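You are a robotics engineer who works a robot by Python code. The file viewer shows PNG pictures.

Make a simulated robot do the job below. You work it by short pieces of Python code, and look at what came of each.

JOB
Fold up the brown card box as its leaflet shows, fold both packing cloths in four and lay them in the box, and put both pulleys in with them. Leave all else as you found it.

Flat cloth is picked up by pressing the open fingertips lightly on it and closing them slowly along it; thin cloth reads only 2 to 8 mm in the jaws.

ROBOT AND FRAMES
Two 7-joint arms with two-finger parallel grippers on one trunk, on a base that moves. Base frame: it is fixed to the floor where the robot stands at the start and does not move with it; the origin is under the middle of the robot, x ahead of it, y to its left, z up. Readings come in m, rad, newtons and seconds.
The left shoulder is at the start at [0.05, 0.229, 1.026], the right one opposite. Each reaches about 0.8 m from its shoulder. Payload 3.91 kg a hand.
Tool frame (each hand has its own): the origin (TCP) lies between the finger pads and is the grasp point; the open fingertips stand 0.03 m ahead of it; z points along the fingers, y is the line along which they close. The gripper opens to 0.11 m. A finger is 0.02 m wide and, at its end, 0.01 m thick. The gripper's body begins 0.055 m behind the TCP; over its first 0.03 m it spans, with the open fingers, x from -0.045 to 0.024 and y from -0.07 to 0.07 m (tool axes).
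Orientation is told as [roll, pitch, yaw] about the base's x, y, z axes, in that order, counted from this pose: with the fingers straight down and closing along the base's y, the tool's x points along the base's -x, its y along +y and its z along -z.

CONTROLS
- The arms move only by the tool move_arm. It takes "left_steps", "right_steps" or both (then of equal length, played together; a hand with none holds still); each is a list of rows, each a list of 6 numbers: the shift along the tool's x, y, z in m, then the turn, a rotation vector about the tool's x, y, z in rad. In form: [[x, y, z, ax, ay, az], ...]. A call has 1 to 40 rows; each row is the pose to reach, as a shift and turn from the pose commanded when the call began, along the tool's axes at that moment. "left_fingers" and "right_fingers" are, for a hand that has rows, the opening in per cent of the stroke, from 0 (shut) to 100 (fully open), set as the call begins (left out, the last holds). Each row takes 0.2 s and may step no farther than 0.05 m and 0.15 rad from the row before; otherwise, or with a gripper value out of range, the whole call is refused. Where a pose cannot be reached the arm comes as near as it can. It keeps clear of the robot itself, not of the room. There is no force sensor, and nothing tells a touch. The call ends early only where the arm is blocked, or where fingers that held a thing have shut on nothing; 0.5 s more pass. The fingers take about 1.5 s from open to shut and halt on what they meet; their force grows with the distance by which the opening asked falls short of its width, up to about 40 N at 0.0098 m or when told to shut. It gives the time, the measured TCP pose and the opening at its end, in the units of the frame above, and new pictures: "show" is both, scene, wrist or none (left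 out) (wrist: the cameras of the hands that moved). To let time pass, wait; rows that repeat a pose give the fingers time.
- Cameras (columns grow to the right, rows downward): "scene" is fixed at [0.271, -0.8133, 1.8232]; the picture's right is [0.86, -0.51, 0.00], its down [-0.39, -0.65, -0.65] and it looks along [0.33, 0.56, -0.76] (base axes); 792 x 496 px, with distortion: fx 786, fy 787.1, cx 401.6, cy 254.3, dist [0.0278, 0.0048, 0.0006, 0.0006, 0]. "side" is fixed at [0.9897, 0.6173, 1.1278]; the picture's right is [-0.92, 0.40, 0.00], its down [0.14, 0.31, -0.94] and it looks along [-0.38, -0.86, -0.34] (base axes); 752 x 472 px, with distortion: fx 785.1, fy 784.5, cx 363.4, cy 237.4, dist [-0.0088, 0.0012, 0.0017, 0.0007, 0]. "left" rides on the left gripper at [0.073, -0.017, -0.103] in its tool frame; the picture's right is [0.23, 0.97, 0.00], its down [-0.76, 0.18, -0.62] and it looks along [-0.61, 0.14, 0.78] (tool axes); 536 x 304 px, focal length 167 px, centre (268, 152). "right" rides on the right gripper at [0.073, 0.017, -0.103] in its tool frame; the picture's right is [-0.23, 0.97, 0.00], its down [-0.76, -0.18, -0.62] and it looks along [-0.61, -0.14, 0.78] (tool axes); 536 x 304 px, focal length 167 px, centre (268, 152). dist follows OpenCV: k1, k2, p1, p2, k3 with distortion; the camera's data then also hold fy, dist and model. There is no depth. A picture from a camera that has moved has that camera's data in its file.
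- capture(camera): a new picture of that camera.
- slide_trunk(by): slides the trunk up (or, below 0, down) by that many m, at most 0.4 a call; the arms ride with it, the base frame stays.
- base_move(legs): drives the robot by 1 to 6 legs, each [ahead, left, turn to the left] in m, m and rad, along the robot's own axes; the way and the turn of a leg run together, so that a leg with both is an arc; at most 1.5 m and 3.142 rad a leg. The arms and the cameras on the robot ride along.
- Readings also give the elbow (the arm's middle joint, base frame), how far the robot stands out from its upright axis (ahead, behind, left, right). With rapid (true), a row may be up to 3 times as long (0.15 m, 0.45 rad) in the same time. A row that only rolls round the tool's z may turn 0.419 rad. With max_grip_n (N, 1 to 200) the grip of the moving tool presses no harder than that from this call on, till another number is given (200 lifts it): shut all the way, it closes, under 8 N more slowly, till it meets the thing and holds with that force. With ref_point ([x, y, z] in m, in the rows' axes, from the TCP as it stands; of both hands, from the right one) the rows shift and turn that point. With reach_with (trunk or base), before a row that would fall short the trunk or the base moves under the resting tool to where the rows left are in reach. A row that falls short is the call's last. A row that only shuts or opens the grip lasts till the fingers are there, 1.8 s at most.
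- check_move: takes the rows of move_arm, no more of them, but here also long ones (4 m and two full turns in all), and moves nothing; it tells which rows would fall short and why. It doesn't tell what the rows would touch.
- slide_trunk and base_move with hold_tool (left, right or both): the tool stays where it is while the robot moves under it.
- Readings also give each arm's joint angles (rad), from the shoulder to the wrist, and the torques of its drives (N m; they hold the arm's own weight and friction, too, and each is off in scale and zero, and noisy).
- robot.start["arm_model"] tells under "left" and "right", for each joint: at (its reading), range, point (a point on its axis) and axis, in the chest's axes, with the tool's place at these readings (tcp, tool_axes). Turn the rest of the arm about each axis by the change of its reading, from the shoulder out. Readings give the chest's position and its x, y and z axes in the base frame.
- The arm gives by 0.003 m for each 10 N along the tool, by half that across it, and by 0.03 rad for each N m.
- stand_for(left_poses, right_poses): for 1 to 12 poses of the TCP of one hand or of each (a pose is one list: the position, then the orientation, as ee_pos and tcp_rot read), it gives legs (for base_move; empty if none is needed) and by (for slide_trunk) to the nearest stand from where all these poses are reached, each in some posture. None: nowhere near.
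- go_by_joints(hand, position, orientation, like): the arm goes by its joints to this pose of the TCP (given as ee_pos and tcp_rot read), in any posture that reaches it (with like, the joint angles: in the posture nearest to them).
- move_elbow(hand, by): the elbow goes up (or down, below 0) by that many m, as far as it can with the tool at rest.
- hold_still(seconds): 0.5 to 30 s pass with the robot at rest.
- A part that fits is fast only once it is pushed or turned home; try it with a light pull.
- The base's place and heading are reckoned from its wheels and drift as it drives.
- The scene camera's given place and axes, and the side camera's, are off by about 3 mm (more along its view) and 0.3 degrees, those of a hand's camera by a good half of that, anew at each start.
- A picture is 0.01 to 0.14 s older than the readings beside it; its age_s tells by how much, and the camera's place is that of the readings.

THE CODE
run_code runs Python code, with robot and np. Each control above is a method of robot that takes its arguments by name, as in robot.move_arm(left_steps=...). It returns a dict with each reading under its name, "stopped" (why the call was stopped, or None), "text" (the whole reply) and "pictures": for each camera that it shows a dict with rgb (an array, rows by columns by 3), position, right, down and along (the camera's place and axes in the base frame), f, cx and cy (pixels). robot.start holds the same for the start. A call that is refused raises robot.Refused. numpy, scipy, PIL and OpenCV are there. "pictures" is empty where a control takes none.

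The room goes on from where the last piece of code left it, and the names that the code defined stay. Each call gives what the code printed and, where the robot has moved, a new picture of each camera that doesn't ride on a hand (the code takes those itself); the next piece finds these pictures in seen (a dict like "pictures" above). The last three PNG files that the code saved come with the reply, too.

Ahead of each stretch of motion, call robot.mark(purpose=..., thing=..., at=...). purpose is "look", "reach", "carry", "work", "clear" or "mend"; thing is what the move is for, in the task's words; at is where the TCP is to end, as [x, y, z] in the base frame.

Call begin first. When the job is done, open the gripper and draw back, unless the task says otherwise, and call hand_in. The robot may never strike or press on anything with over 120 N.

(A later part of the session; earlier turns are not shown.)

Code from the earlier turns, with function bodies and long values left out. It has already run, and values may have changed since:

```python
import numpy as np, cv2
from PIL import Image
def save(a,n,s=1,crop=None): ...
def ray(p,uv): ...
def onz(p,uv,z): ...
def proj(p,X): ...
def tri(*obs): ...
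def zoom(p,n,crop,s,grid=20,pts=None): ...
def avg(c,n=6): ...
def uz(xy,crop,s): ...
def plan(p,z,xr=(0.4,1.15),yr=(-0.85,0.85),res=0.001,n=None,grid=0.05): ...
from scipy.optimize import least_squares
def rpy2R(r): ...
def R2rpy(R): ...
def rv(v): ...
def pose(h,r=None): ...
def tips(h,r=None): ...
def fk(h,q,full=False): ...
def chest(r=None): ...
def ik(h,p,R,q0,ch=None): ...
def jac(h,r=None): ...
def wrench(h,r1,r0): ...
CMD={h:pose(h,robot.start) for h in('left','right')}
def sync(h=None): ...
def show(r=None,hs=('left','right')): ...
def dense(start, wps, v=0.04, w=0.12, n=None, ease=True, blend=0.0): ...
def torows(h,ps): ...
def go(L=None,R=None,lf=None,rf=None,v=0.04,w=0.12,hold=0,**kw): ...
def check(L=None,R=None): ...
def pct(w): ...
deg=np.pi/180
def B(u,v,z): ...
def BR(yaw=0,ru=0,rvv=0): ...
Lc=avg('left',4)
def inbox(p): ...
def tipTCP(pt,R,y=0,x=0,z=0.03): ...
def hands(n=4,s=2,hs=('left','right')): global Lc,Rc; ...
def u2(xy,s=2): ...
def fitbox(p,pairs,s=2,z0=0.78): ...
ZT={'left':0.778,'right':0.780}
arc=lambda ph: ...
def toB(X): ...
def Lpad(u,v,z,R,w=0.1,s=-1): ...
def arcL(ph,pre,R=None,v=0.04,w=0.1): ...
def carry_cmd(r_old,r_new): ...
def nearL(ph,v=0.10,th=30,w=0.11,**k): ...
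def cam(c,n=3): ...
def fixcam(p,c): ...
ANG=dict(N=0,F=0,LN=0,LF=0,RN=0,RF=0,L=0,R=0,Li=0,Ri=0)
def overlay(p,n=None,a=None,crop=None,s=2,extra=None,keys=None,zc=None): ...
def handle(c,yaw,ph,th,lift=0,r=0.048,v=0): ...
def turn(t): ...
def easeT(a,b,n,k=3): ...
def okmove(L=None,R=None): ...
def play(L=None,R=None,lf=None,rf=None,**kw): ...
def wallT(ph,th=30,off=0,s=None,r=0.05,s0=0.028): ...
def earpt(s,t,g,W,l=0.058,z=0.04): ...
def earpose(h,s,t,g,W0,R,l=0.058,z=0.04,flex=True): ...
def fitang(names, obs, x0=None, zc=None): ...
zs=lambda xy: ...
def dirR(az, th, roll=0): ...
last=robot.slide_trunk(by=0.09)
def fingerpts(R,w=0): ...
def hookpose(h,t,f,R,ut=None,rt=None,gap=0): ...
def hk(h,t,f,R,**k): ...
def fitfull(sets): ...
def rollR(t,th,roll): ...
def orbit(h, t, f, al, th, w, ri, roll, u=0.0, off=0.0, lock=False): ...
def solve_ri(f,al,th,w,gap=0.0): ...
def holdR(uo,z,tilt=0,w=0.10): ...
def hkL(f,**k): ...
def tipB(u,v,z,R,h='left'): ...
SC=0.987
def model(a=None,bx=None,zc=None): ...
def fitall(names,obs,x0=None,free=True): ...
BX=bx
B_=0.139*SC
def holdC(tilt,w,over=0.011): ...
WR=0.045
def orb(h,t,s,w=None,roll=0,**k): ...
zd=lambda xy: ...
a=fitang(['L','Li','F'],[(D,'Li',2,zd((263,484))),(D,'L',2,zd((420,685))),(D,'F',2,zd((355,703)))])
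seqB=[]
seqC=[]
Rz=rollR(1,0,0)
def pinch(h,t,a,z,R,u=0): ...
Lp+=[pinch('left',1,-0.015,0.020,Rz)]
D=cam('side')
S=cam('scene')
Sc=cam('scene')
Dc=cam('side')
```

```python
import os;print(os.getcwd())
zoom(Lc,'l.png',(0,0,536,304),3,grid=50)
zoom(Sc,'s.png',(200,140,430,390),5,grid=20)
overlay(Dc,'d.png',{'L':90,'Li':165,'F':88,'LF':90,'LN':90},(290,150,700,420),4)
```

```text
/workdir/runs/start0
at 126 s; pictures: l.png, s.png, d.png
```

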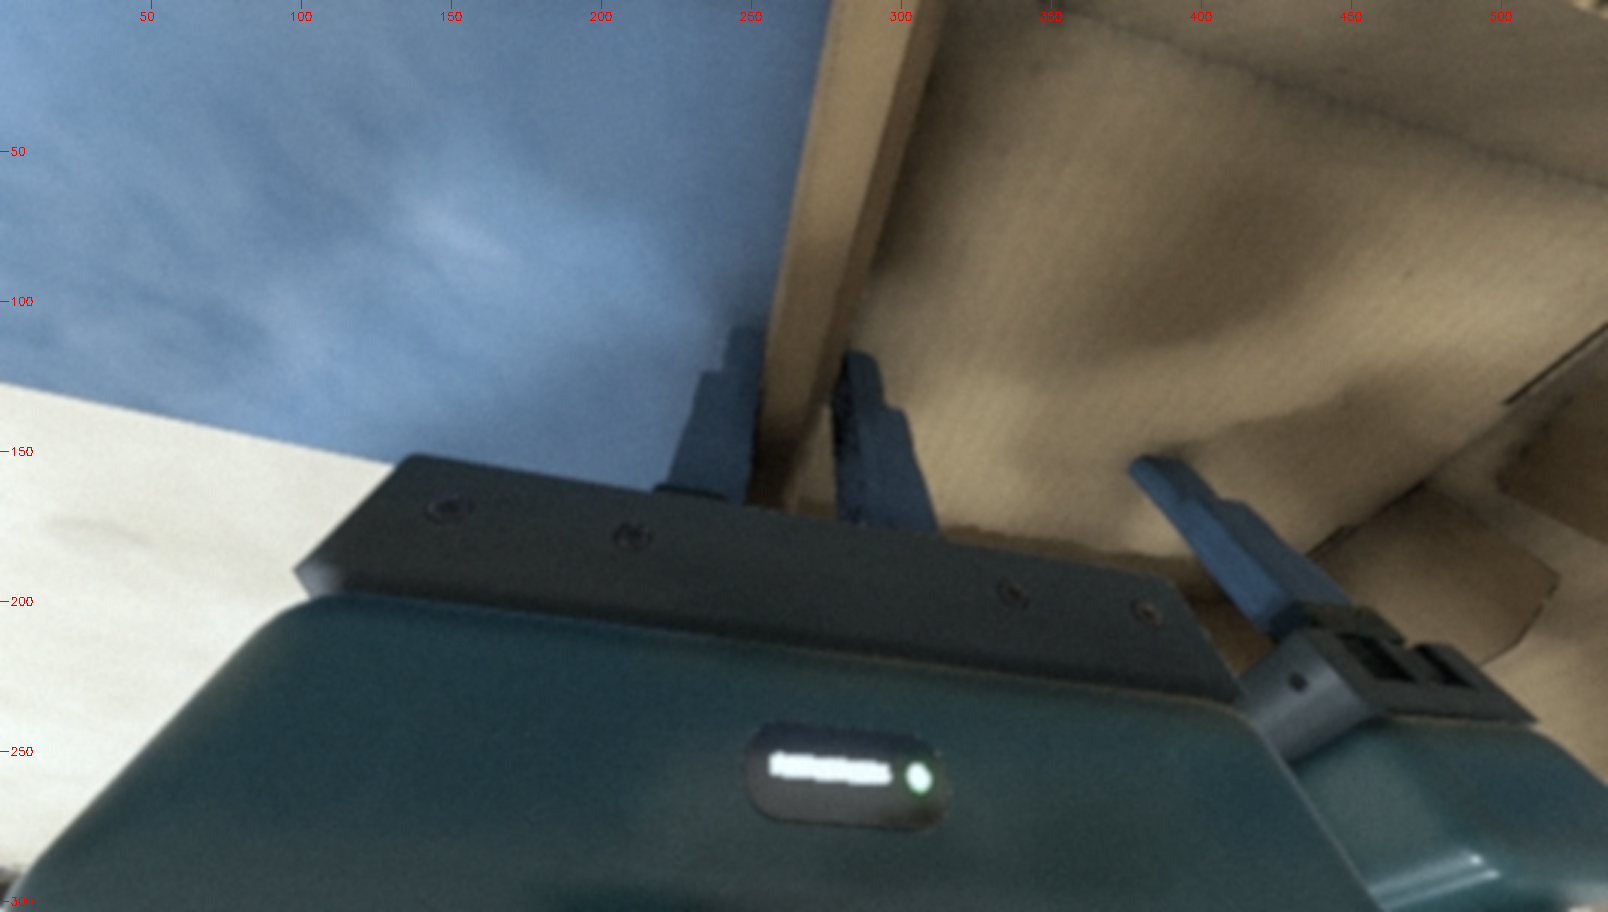

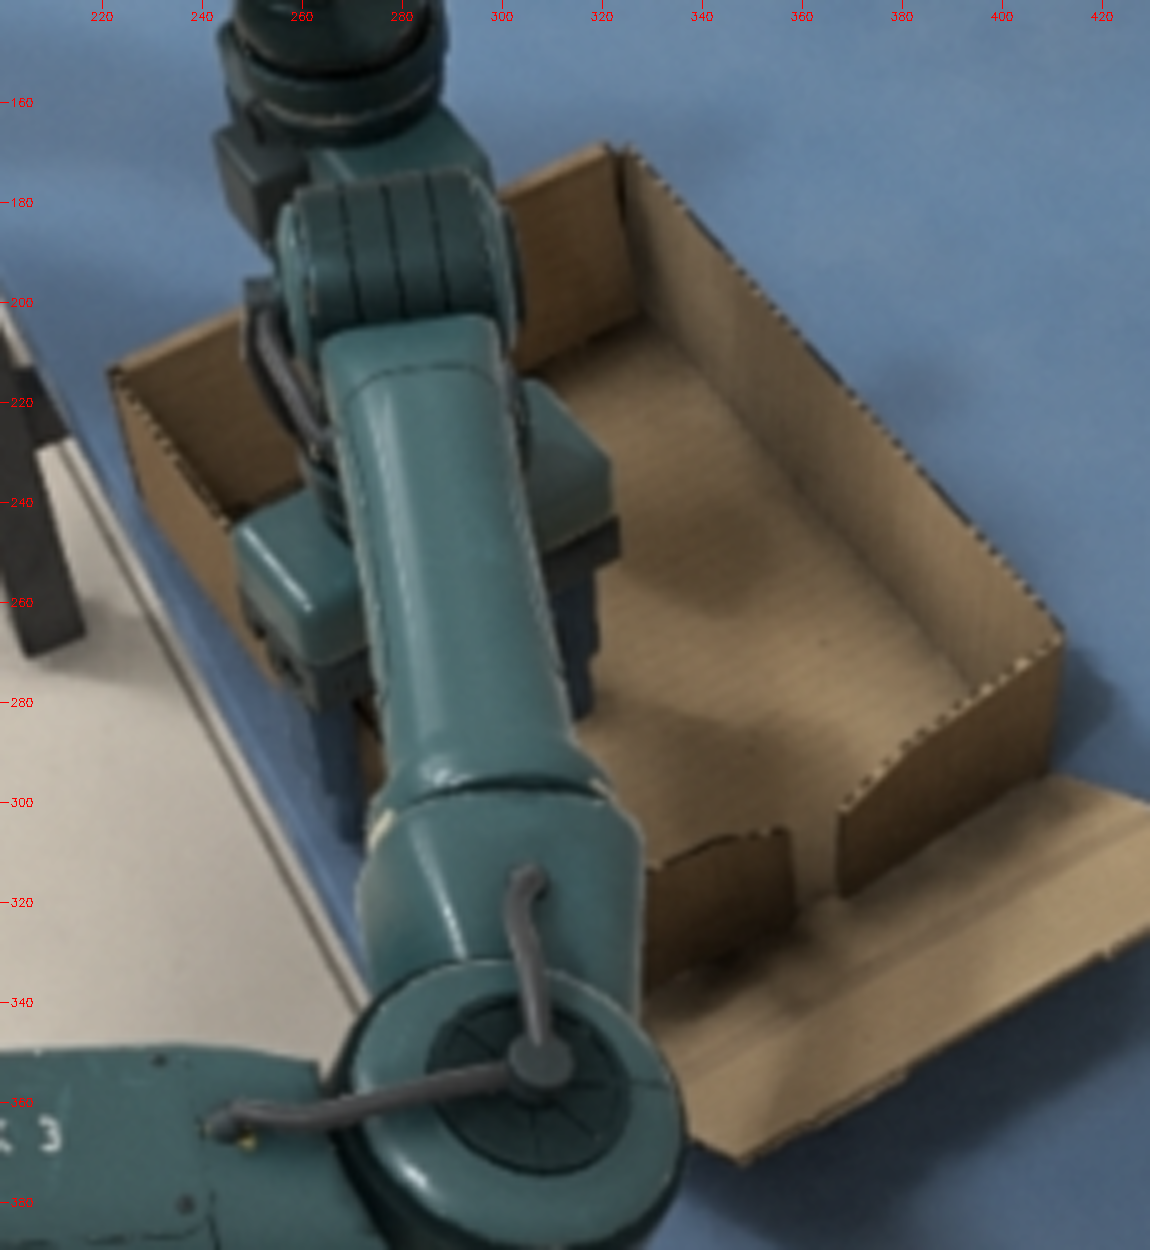

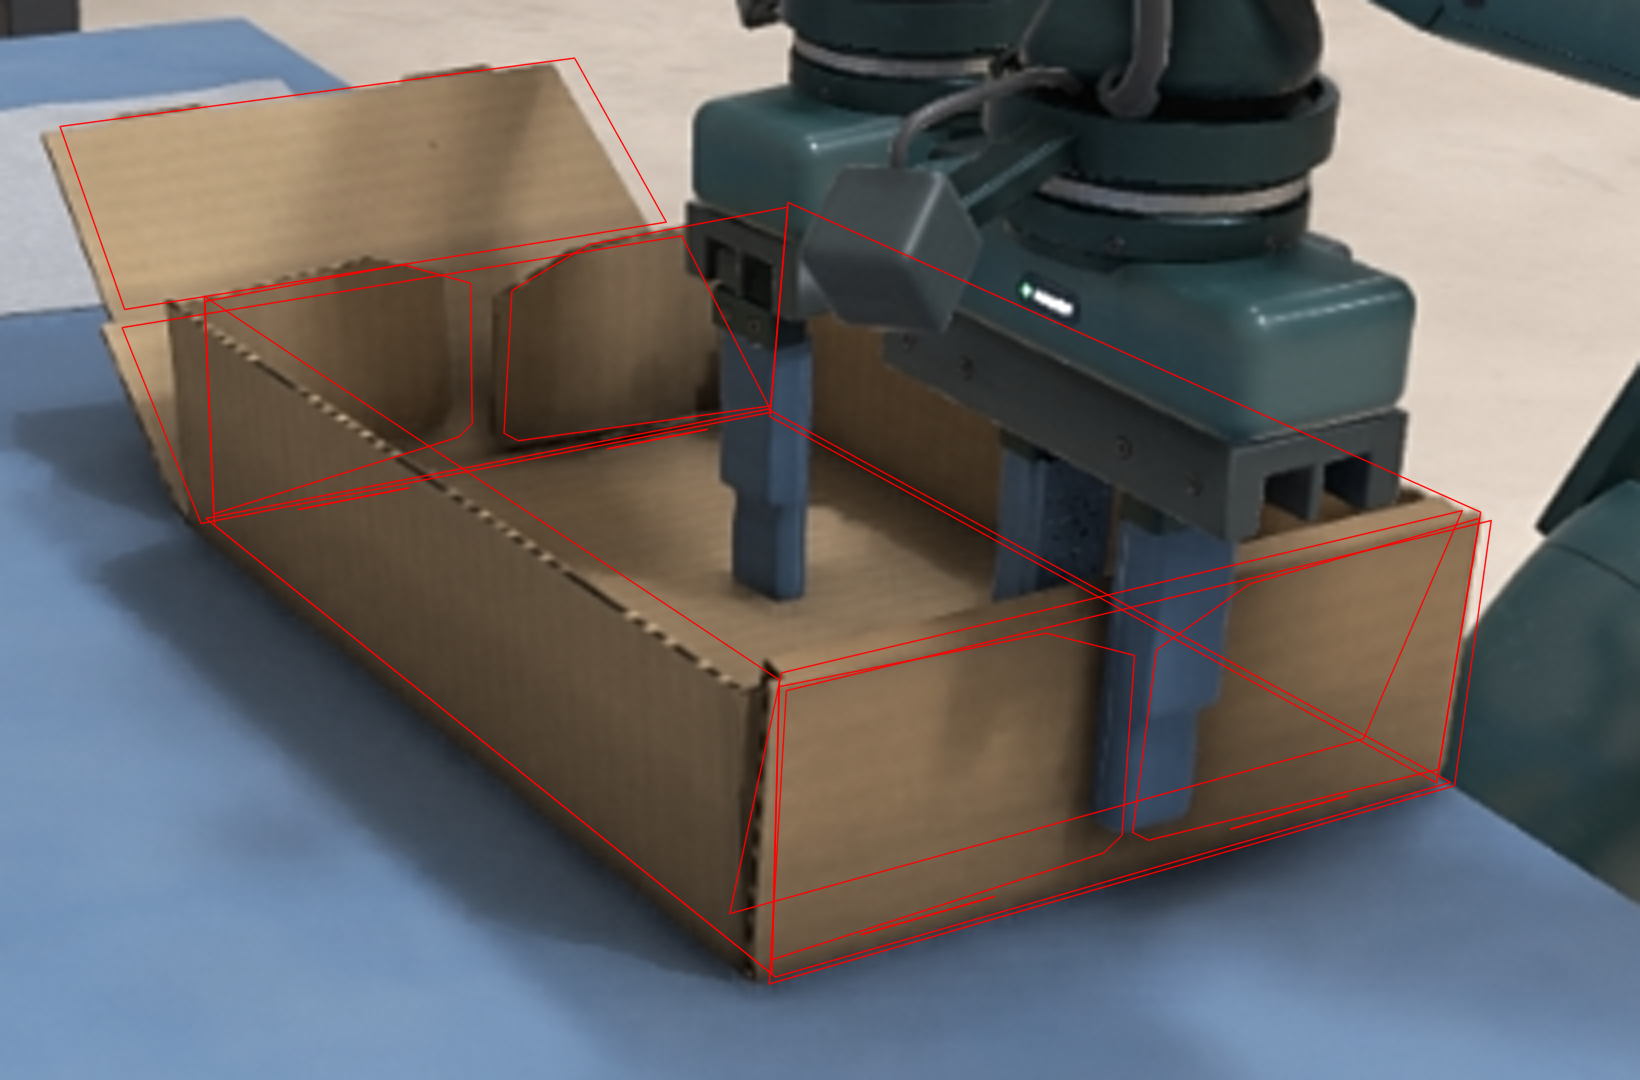

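```python
def refit(sets):
    def f(x):
        o=[]
        for p,prs in sets:
            X=[np.array([x[0],x[1],0])+rv([0,0,x[2]])@np.array(m) for m,_ in prs]
            o.append((proj(p,X)-np.array([q for _,q in prs])).ravel())
        return np.concatenate(o)
    r=least_squares(f,[BX['c'][0],BX['c'][1],BX['yaw']]);print(r.x[:2].round(4),(r.x[2]/deg).round(2),r.fun.round(1));return r.x
z4=lambda x,y,c=(290,150),s=4:(c[0]+x/s-.5,c[1]+y/s-.5)
x=refit([(Dc,[((.098*SC,.139*SC+.001,.779),z4(755,980)),((-.098*SC,.139*SC+.001,.779),z4(1445,780)),((.096*SC+.001,-.136*SC,.779),z4(190,522))]),
         (Sc,[((.096*SC+.001,-.136*SC,.779),z4(1052,772,(200,140),5))])])
BX['c'][:2]=x[:2];BX['yaw']=x[2]
sync();print(toB(CMD['left'][0]),toB(CMD['right'][0]))
```

```text
[ 0.5855 -0.0124] 3.86 [ 0.5 -0.  -2.7  0.   0.7  1.  -2.7 -0.8]
[0.00188273 0.13439925 0.8273    ] [-0.06200858 -0.02064845  0.8153    ]
at 126 s; pictures: none, as the robot has not moved
```

```python
zoom(Lc,'l.png',(220,0,340,180),8,grid=10)
for q in [(276,0),(267,50),(260,90),(255,118)]:
    print(q,toB(onz(Lc,q,.779)).round(4),toB(onz(Lc,q,.849)).round(4))
for q in [(304,0),(291,50),(281,90),(273,118)]:
    print('in top',q,toB(onz(Lc,q,.849)).round(4))
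for q in [(315,0),(300,50),(287,90),(279,118)]:
    print('in bot',q,toB(onz(Lc,q,.783)).round(4))
print(toB(Lc['position']), proj(Lc,tips('left')).round(1))
```

```text
(276, 0) [0.0851 0.1463 0.779 ] [0.0802 0.1481 0.849 ]
(267, 50) [0.0553 0.1459 0.779 ] [0.0641 0.1479 0.849 ]
(260, 90) [0.0236 0.1454 0.779 ] [0.0469 0.1476 0.849 ]
(255, 118) [-0.0049  0.1449  0.779 ] [0.0315 0.1474 0.849 ]
in top (304, 0) [0.0824 0.1381 0.849 ]
in top (291, 50) [0.0663 0.1379 0.849 ]
in top (281, 90) [0.0492 0.1376 0.849 ]
in top (273, 118) [0.0336 0.1378 0.849 ]
in bot (315, 0) [0.0905 0.1213 0.783 ]
in bot (300, 50) [0.0614 0.1214 0.783 ]
in bot (287, 90) [0.0301 0.1223 0.783 ]
in bot (279, 118) [0.0023 0.1221 0.783 ]
[0.07441536 0.15024847 0.9315    ] [[252.8 130.1]
 [256.8 110.6]
 [242.2 128. ]
 [245.3 108.1]
 [275.8 134.6]
 [281.6 115.9]
 [285.9 136.6]
 [292.5 118.2]]
at 126 s; pictures: l.png
```

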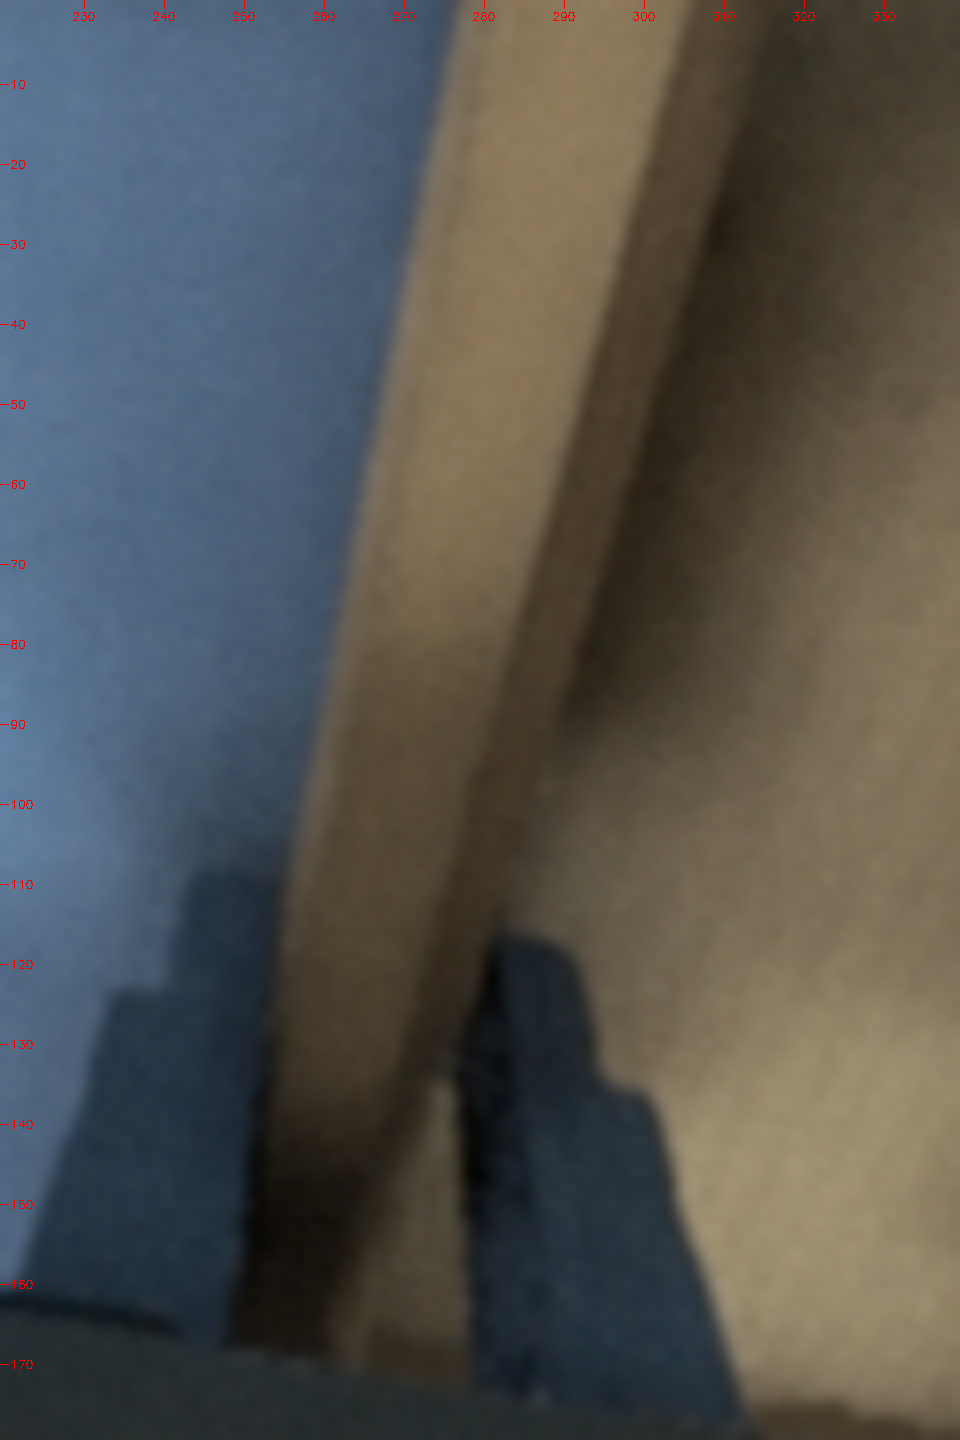

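```python
r0=last
pL,RL=CMD['left'];b=toB(pL)
tg=(B(b[0],b[1]+0.0035,0.8185),rollR(1,0,0))
robot.mark(purpose='work',thing='brown card box: left inner wall',at=tg[0].tolist())
r=play(L=dense(CMD['left'],[tg],n=7,ease=False)+[tg]*2,lf=0,max_grip_n=7.5)
print(wrench('left',r,r0))
hands(hs=('left',));zoom(Lc,'l.png',(200,0,380,180),5,grid=10)
Sc=cam('scene');Dc=cam('side');zoom(Sc,'s.png',(200,140,430,390),4,grid=20);zoom(Dc,'d.png',(290,150,700,420),3)
```

```text
t 128.2 stopped None
  left [0.5782 0.1246 0.821 ] err mm [ 0.1 -0.7  2.5] rot err [-0.005 -0.003 -0.004] w 0.0163 
     q [0.935, 0.48, -1.005, 1.585, 1.007, -1.772, -2.203] tq [8.39, 2.63, 2.64, 1.72, -0.25, -0.42, -0.05] elb [0.3751, 0.342, 0.959]
(array([ 1.7,  0.6, -7.5]), array([-2.6 ,  0.75, -1.95, -1.65, -0.3 , -0.03, -0.08]))
at 128 s; pictures: scene, side, l.png, s.png, d.png
```

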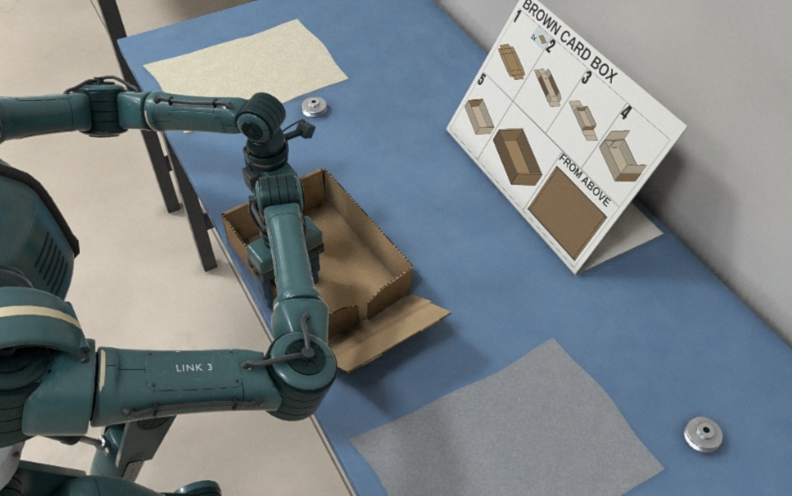

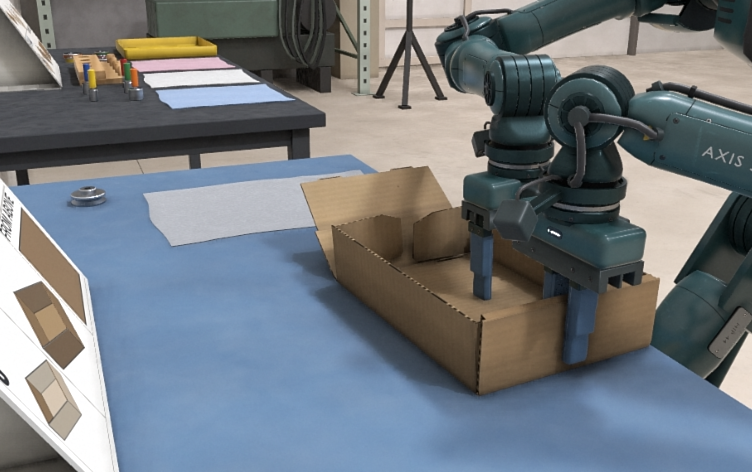

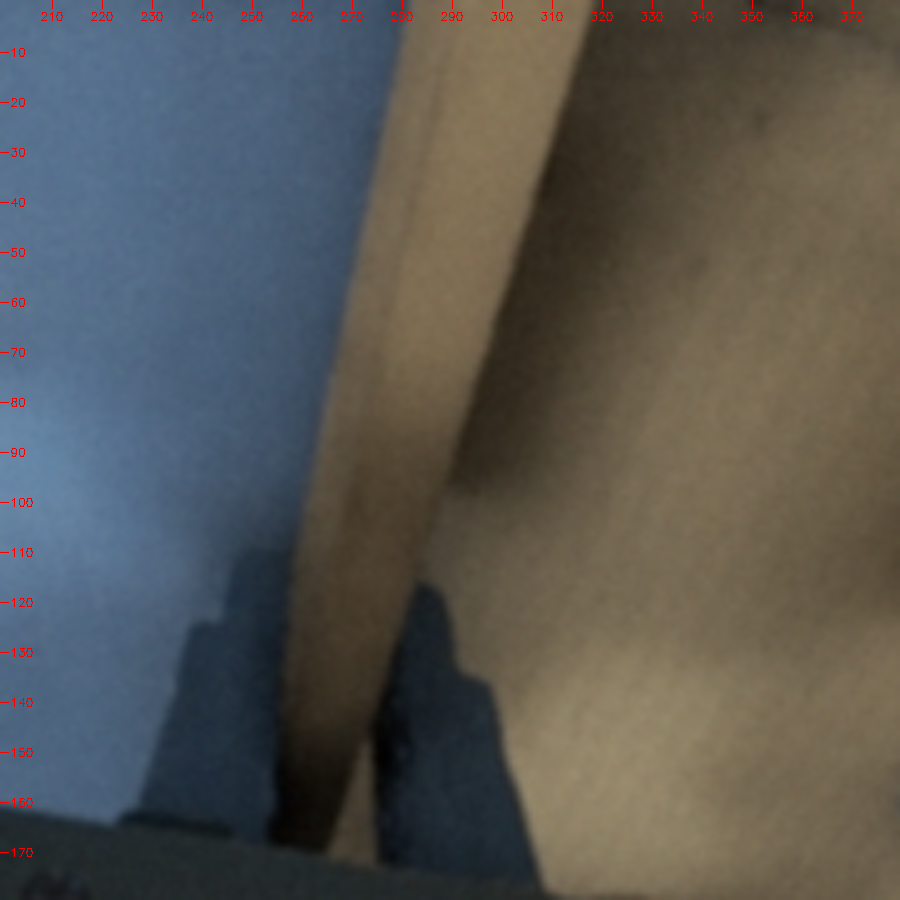

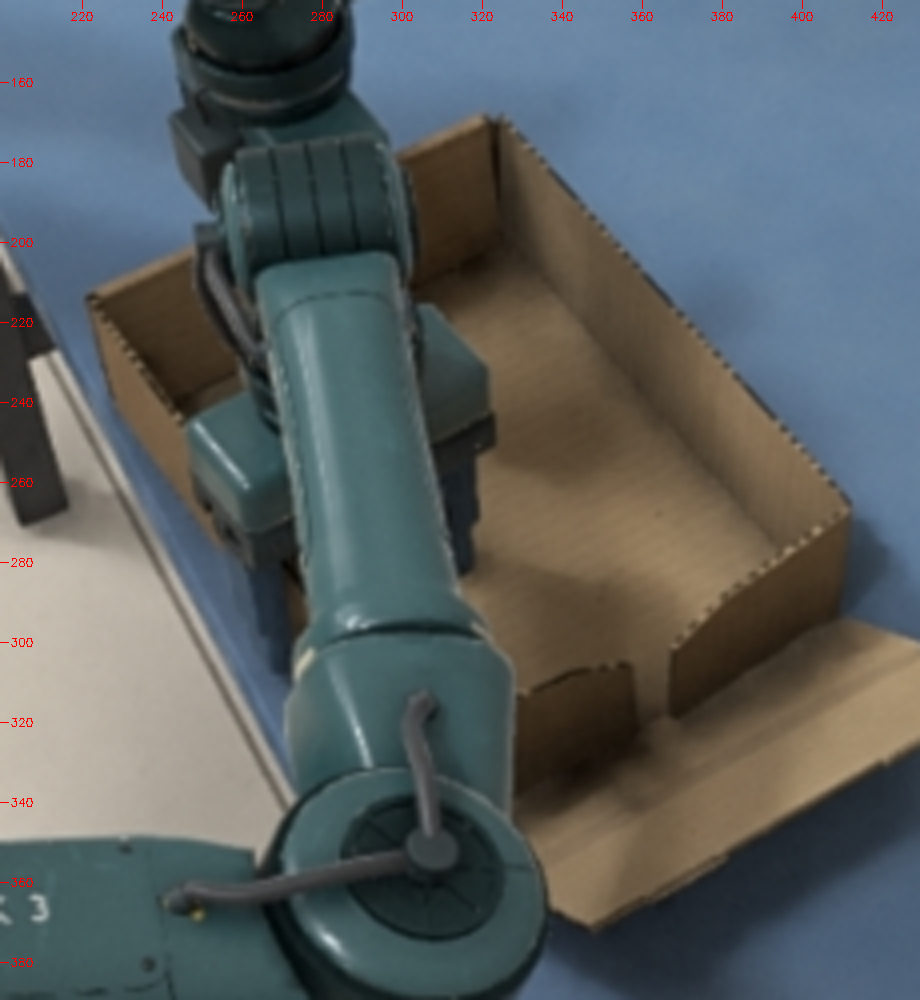

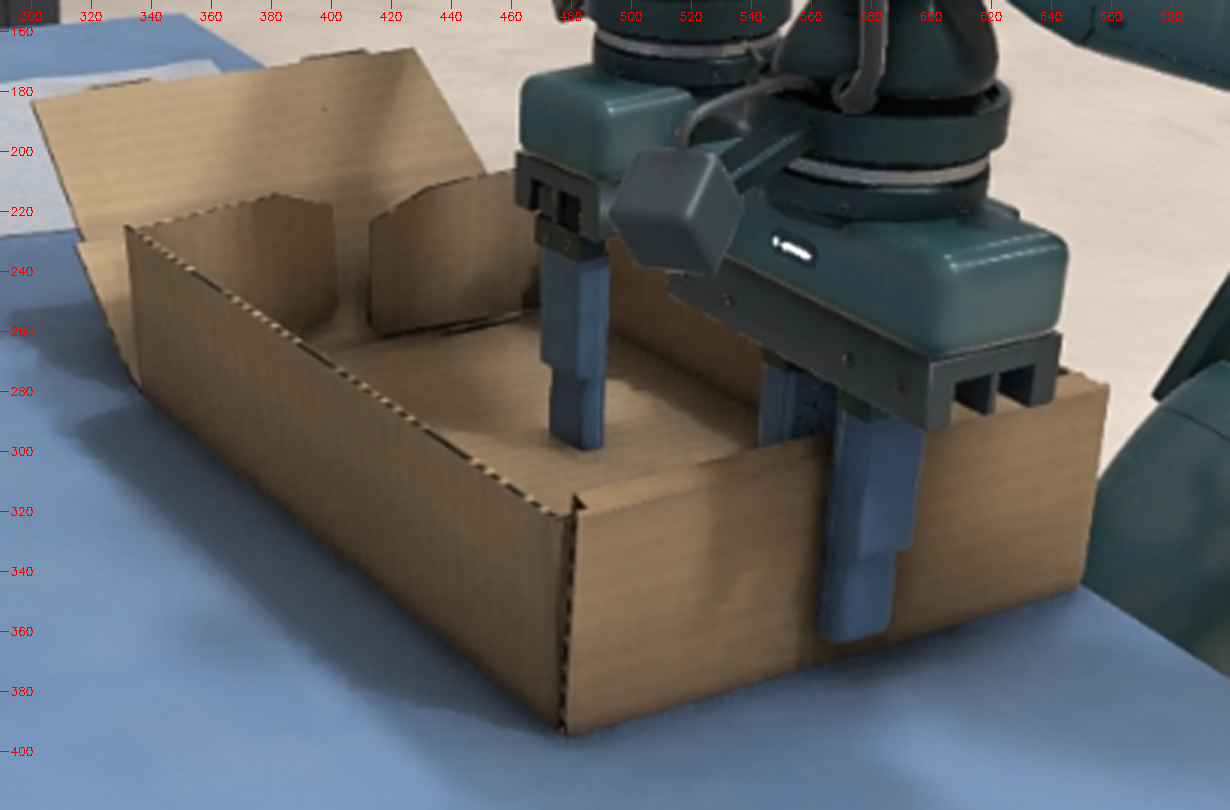

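```python
b=toB(CMD['left'][0])
tg=(B(b[0],b[1]+0.0025,0.8215),rollR(1,0,0))
robot.mark(purpose='work',thing='brown card box: left inner wall',at=tg[0].tolist())
r=play(L=dense(CMD['left'],[tg],n=2,ease=False)+[tg]*2,lf=0,max_grip_n=20)
print(r['text']);print(wrench('left',r,r0))
hands(hs=('left',));zoom(Lc,'l.png',(200,0,380,180),5,grid=10)
Sc=cam('scene');Dc=cam('side');zoom(Sc,'s.png',(200,140,430,390),4,grid=20);zoom(Dc,'d.png',(290,150,700,420),3)
```

```text
t 129.3 stopped None
  left [0.5776 0.128  0.8205] err mm [-0.3  0.2 -1. ] rot err [0.007 0.    0.001] w 0.0089 
     q [0.935, 0.485, -1.009, 1.585, 1.005, -1.78, -2.201] tq [11.61, 2.02, 4.15, 2.42, -0.31, -0.21, -0.08] elb [0.3749, 0.343, 0.9599]
t: 129.3
left_ee_pos: [0.5776, 0.128, 0.8205]
left_tcp_rot: [-0.007, 0.0, -3.073]
left_gripper_width: 0.0089
left_joint angles: [0.935, 0.485, -1.009, 1.585, 1.005, -1.78, -2.201]
left_joint torques: [11.61, 2.02, 4.15, 2.42, -0.31, -0.21, -0.08]
left_elbow: [0.3749, 0.343, 0.9599]
right_ee_pos: [0.5248, -0.0372, 0.8152]
right_tcp_rot: [0.033, -0.003, 1.687]
right_gripper_width: 0.0755
right_joint angles: [1.162, 0.304, -1.415, 1.602, -1.925, 1.618, 2.723]
right_joint torques: [12.79, -0.63, 3.4, 1.61, 0.06, 0.5, -0.04]
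right_elbow: [0.424, -0.3179, 1.0021]
left joints allow a turn about the tool's z of: [0.873, -5.411]
trunk travel left (down, up): [-0.338, 0.165]
robot x, y, heading: [0.0965, -0.0188, 0.008]
stands out: [0.58, 0.3, 0.43, 0.36]
chest position: [0.0935, -0.0173, 1.1181]
chest axes: [[1.0, 0.0071, 0.0005], [-0.0071, 1.0, 0.0002], [-0.0005, -0.0002, 1.0]]
(array([ 3.4, -0.1, -1.9]), array([ 0.62,  0.14, -0.44, -0.95, -0.36,  0.18, -0.11]))
at 129 s; pictures: scene, side, l.png, s.png, d.png
```

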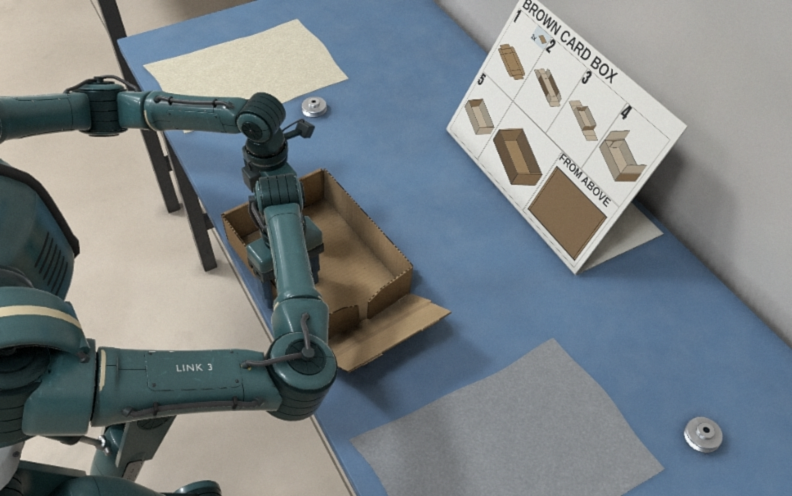

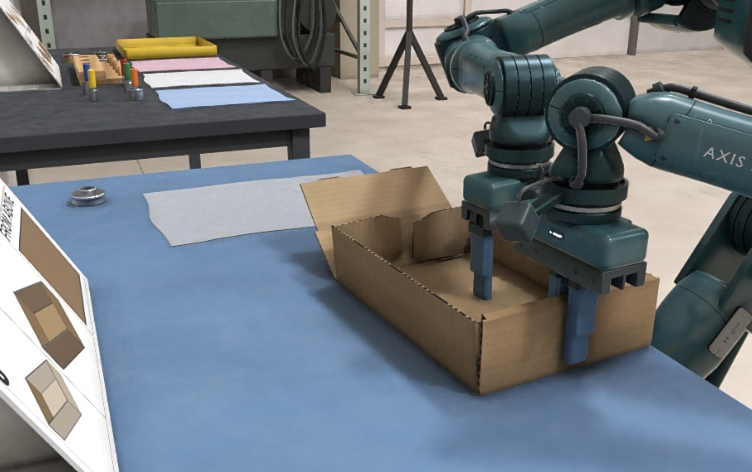

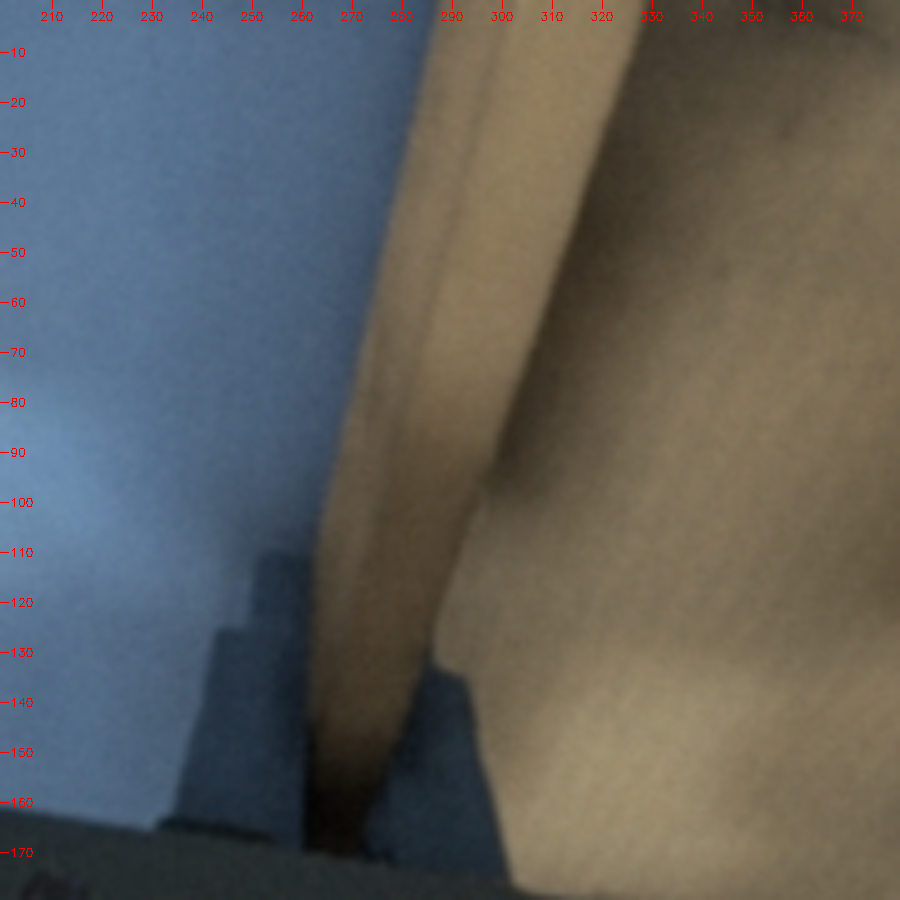

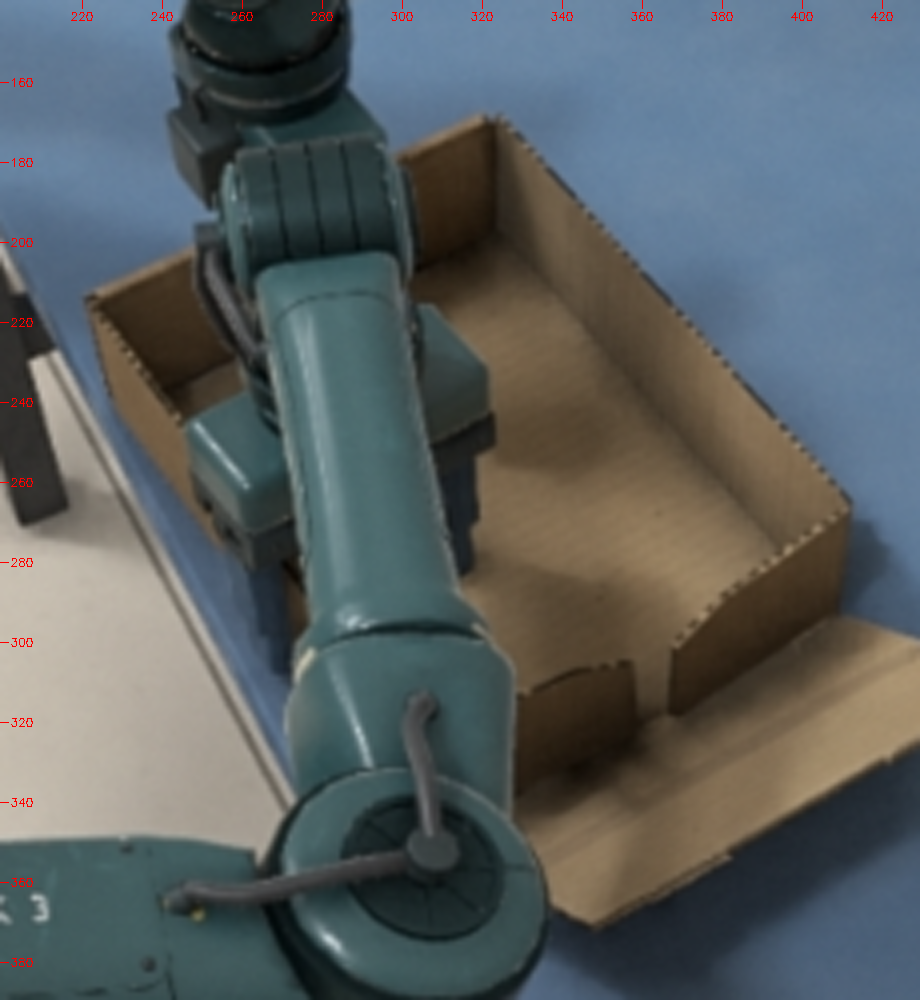

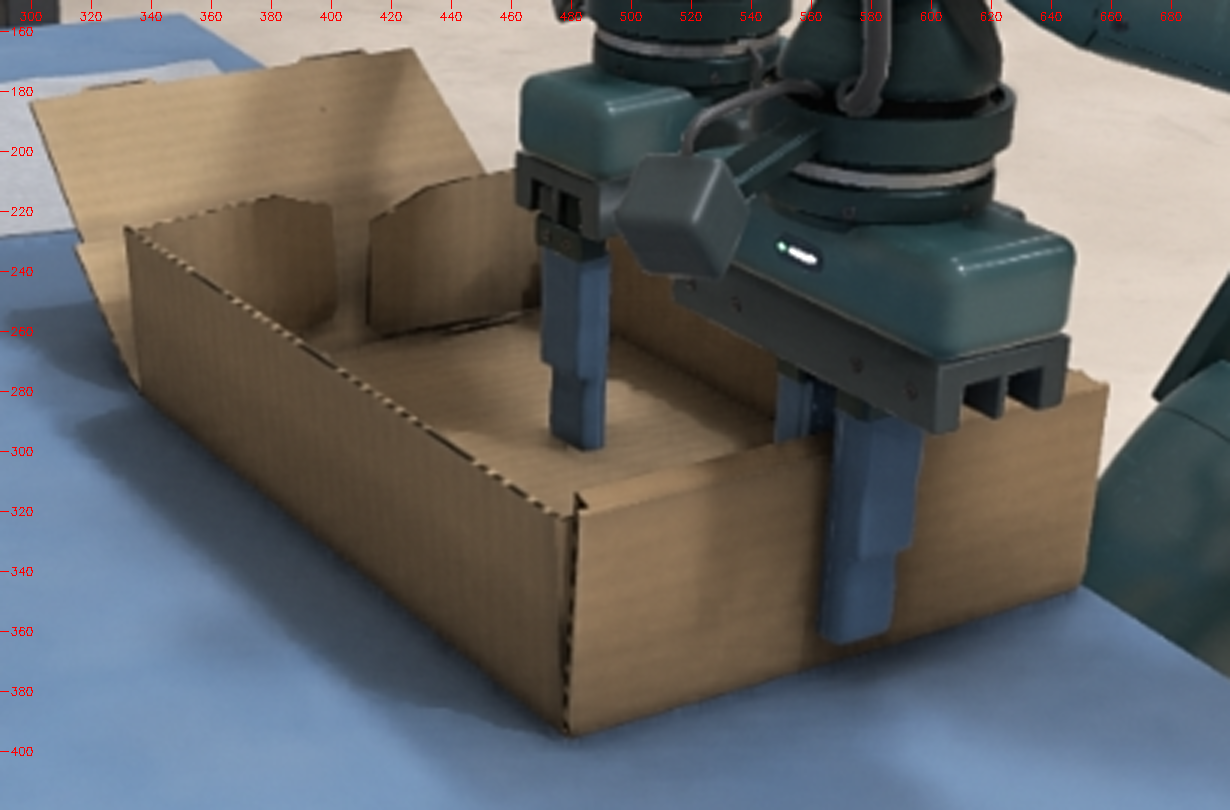

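```python
r1=last;L1,S1,D1=Lc,Sc,Dc
b=toB(CMD['left'][0])
tg=(B(b[0],b[1],0.811),rollR(1,0,0))
robot.mark(purpose='work',thing='brown card box: left inner wall',at=tg[0].tolist())
r=play(L=dense(CMD['left'],[tg],n=4,ease=False),max_grip_n=24)
print(wrench('left',r,r1))
hands(hs=('left',));zoom(Lc,'l.png',(200,0,380,180),5,grid=10)
Sc=cam('scene',6);Dc=cam('side',6)
def pair(ps,n,crop,s):
    Image.fromarray(np.hstack([cv2.resize(np.ascontiguousarray(p['rgb'][crop[1]:crop[3],crop[0]:crop[2]]),None,fx=s,fy=s,interpolation=cv2.INTER_CUBIC) for p in ps])).save(n)
pair([S1,Sc],'s.png',(285,155,350,225),10);pair([D1,Dc],'d.png',(460,290,530,345),10)
```

```text
t 130.2 stopped None
  left [0.5776 0.128  0.8205] err mm [-0.3  0.2  9.5] rot err [0.007 0.    0.001] w 0.0089 
     q [0.937, 0.482, -1.011, 1.578, 1.004, -1.778, -2.204] tq [4.87, 2.04, -0.46, -0.84, -0.75, 0.9, -0.14] elb [0.3751, 0.3421, 0.96]
(array([  5.7,  -2.6, -19.8]), array([-6.74,  0.02, -4.61, -3.26, -0.44,  1.11, -0.06]))
at 130 s; pictures: scene, side, l.png, s.png, d.png
```

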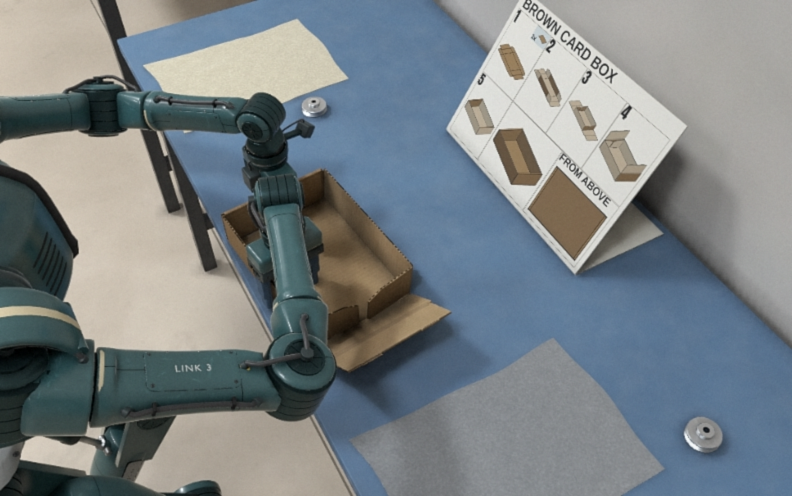

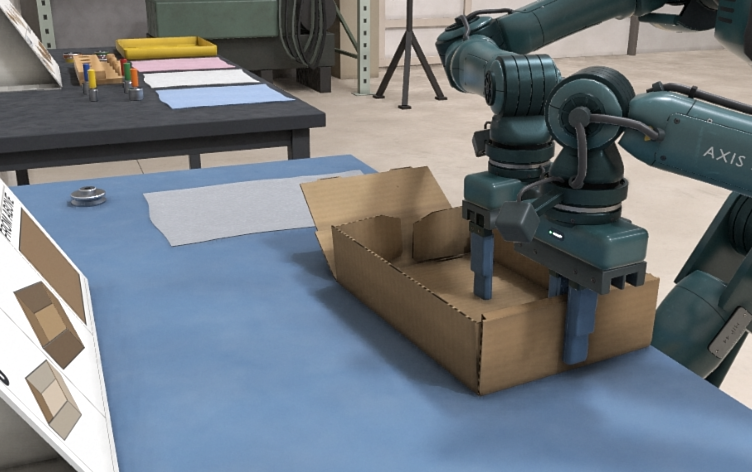

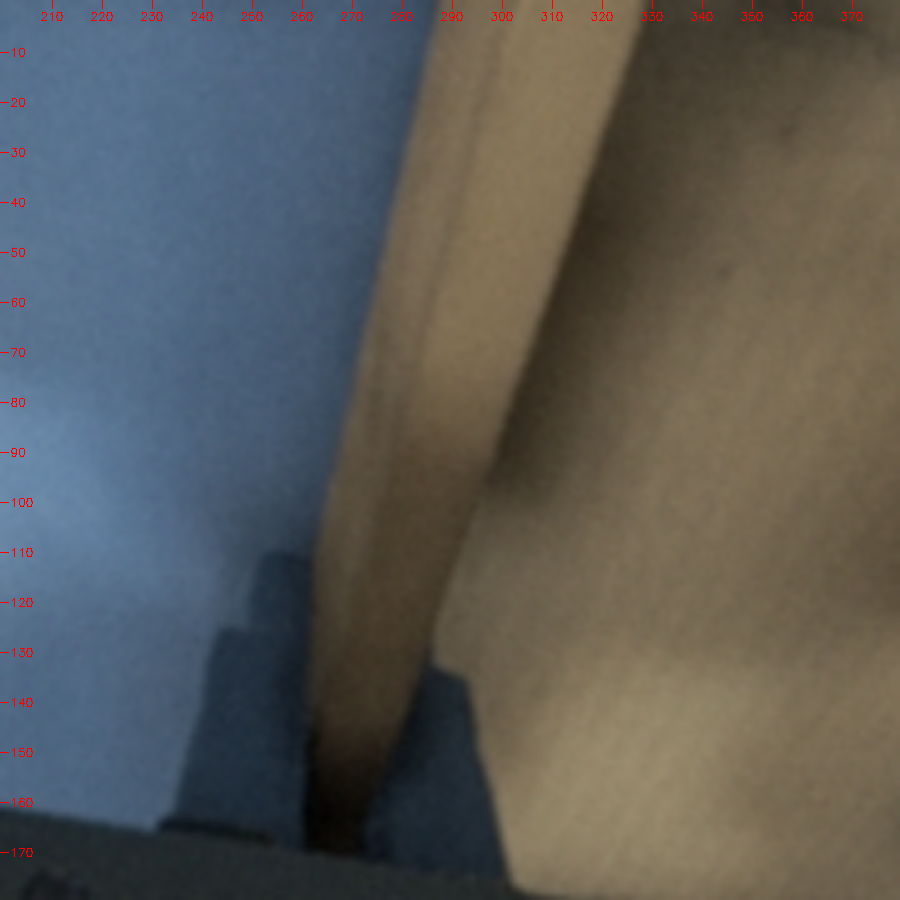

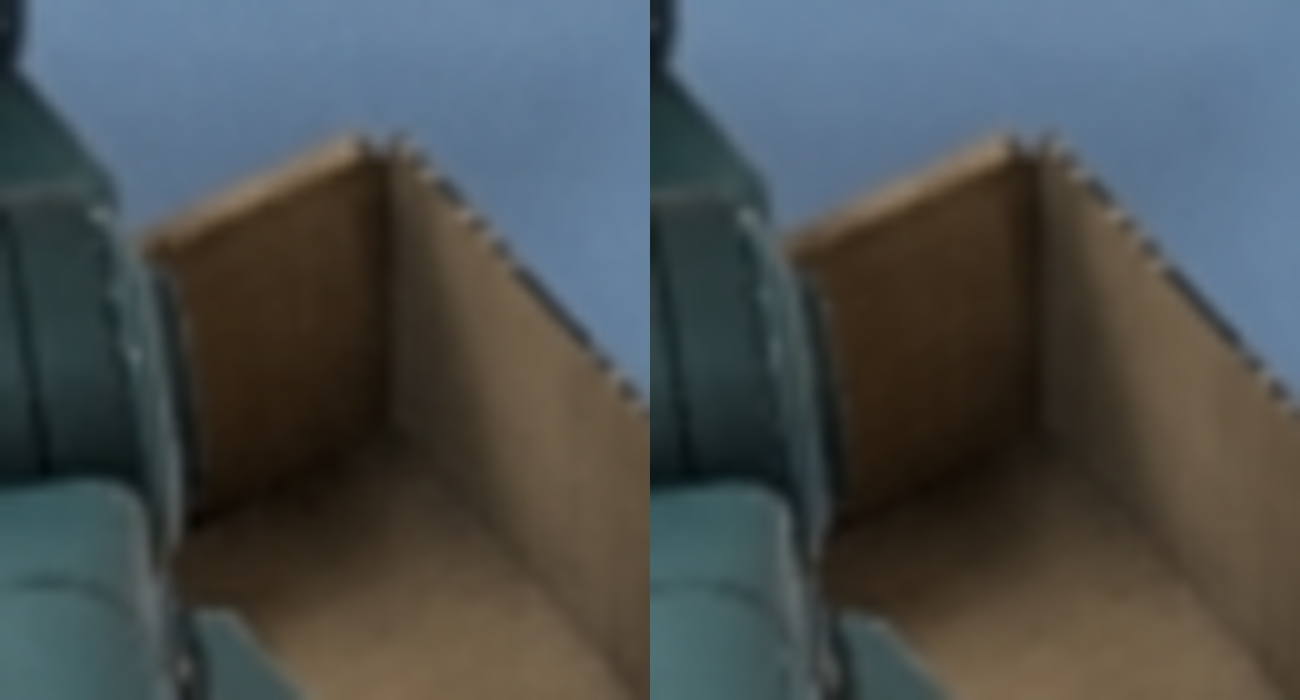

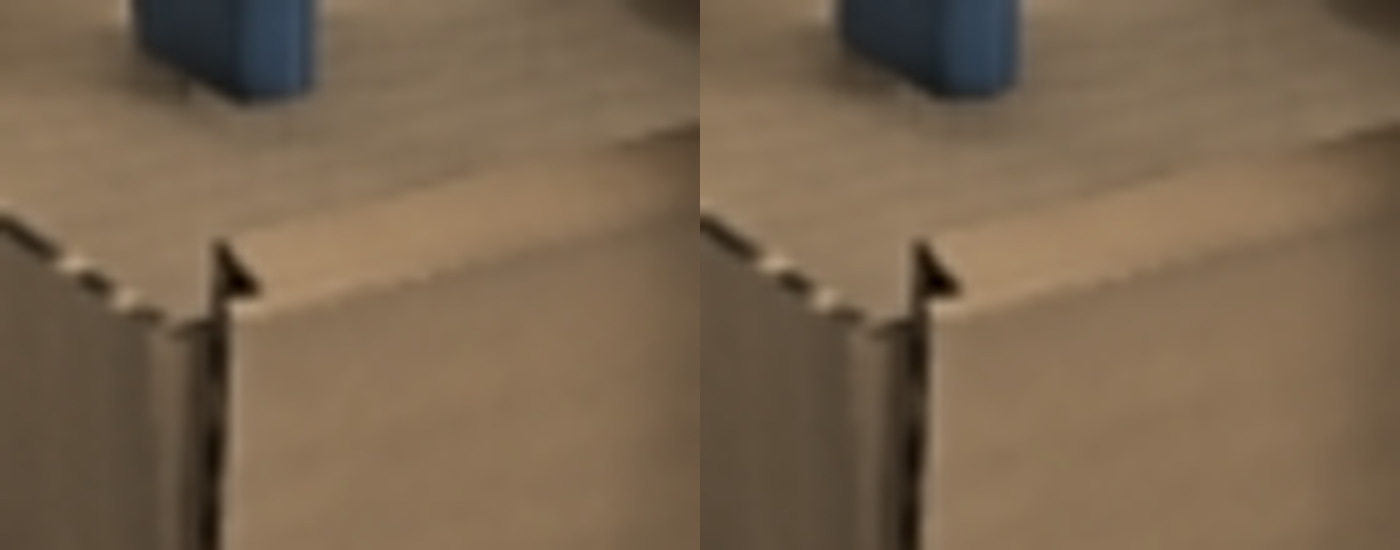

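```python
L1,S1,D1=Lc,Sc,Dc
tg=(B(b[0],b[1],0.8075),rollR(1,0,0))
robot.mark(purpose='work',thing='brown card box: left inner wall',at=tg[0].tolist())
r=play(L=dense(CMD['left'],[tg],n=3,ease=False),lf=0,max_grip_n=13)
print(wrench('left',r,r1))
hands(hs=('left',));pair([L1,Lc],'l.png',(230,0,350,180),5)
Sc=cam('scene',6);Dc=cam('side',6)
pair([S1,Sc],'s.png',(285,155,350,225),10);pair([D1,Dc],'d.png',(460,290,530,345),10)
```

```text
t 131.0 stopped None
  left [0.5776 0.128  0.8204] err mm [-0.3  0.2 12.9] rot err [ 0.007 -0.002  0.001] w 0.0089 
     q [0.935, 0.482, -1.011, 1.576, 1.004, -1.777, -2.204] tq [1.86, 2.11, -2.35, -1.58, -0.99, 1.35, -0.08] elb [0.3751, 0.3421, 0.96]
(array([  6.5,  -3.5, -27.2]), array([-9.75,  0.09, -6.5 , -4.  , -0.68,  1.56,  0.  ]))
at 131 s; pictures: scene, side, l.png, s.png, d.png
```

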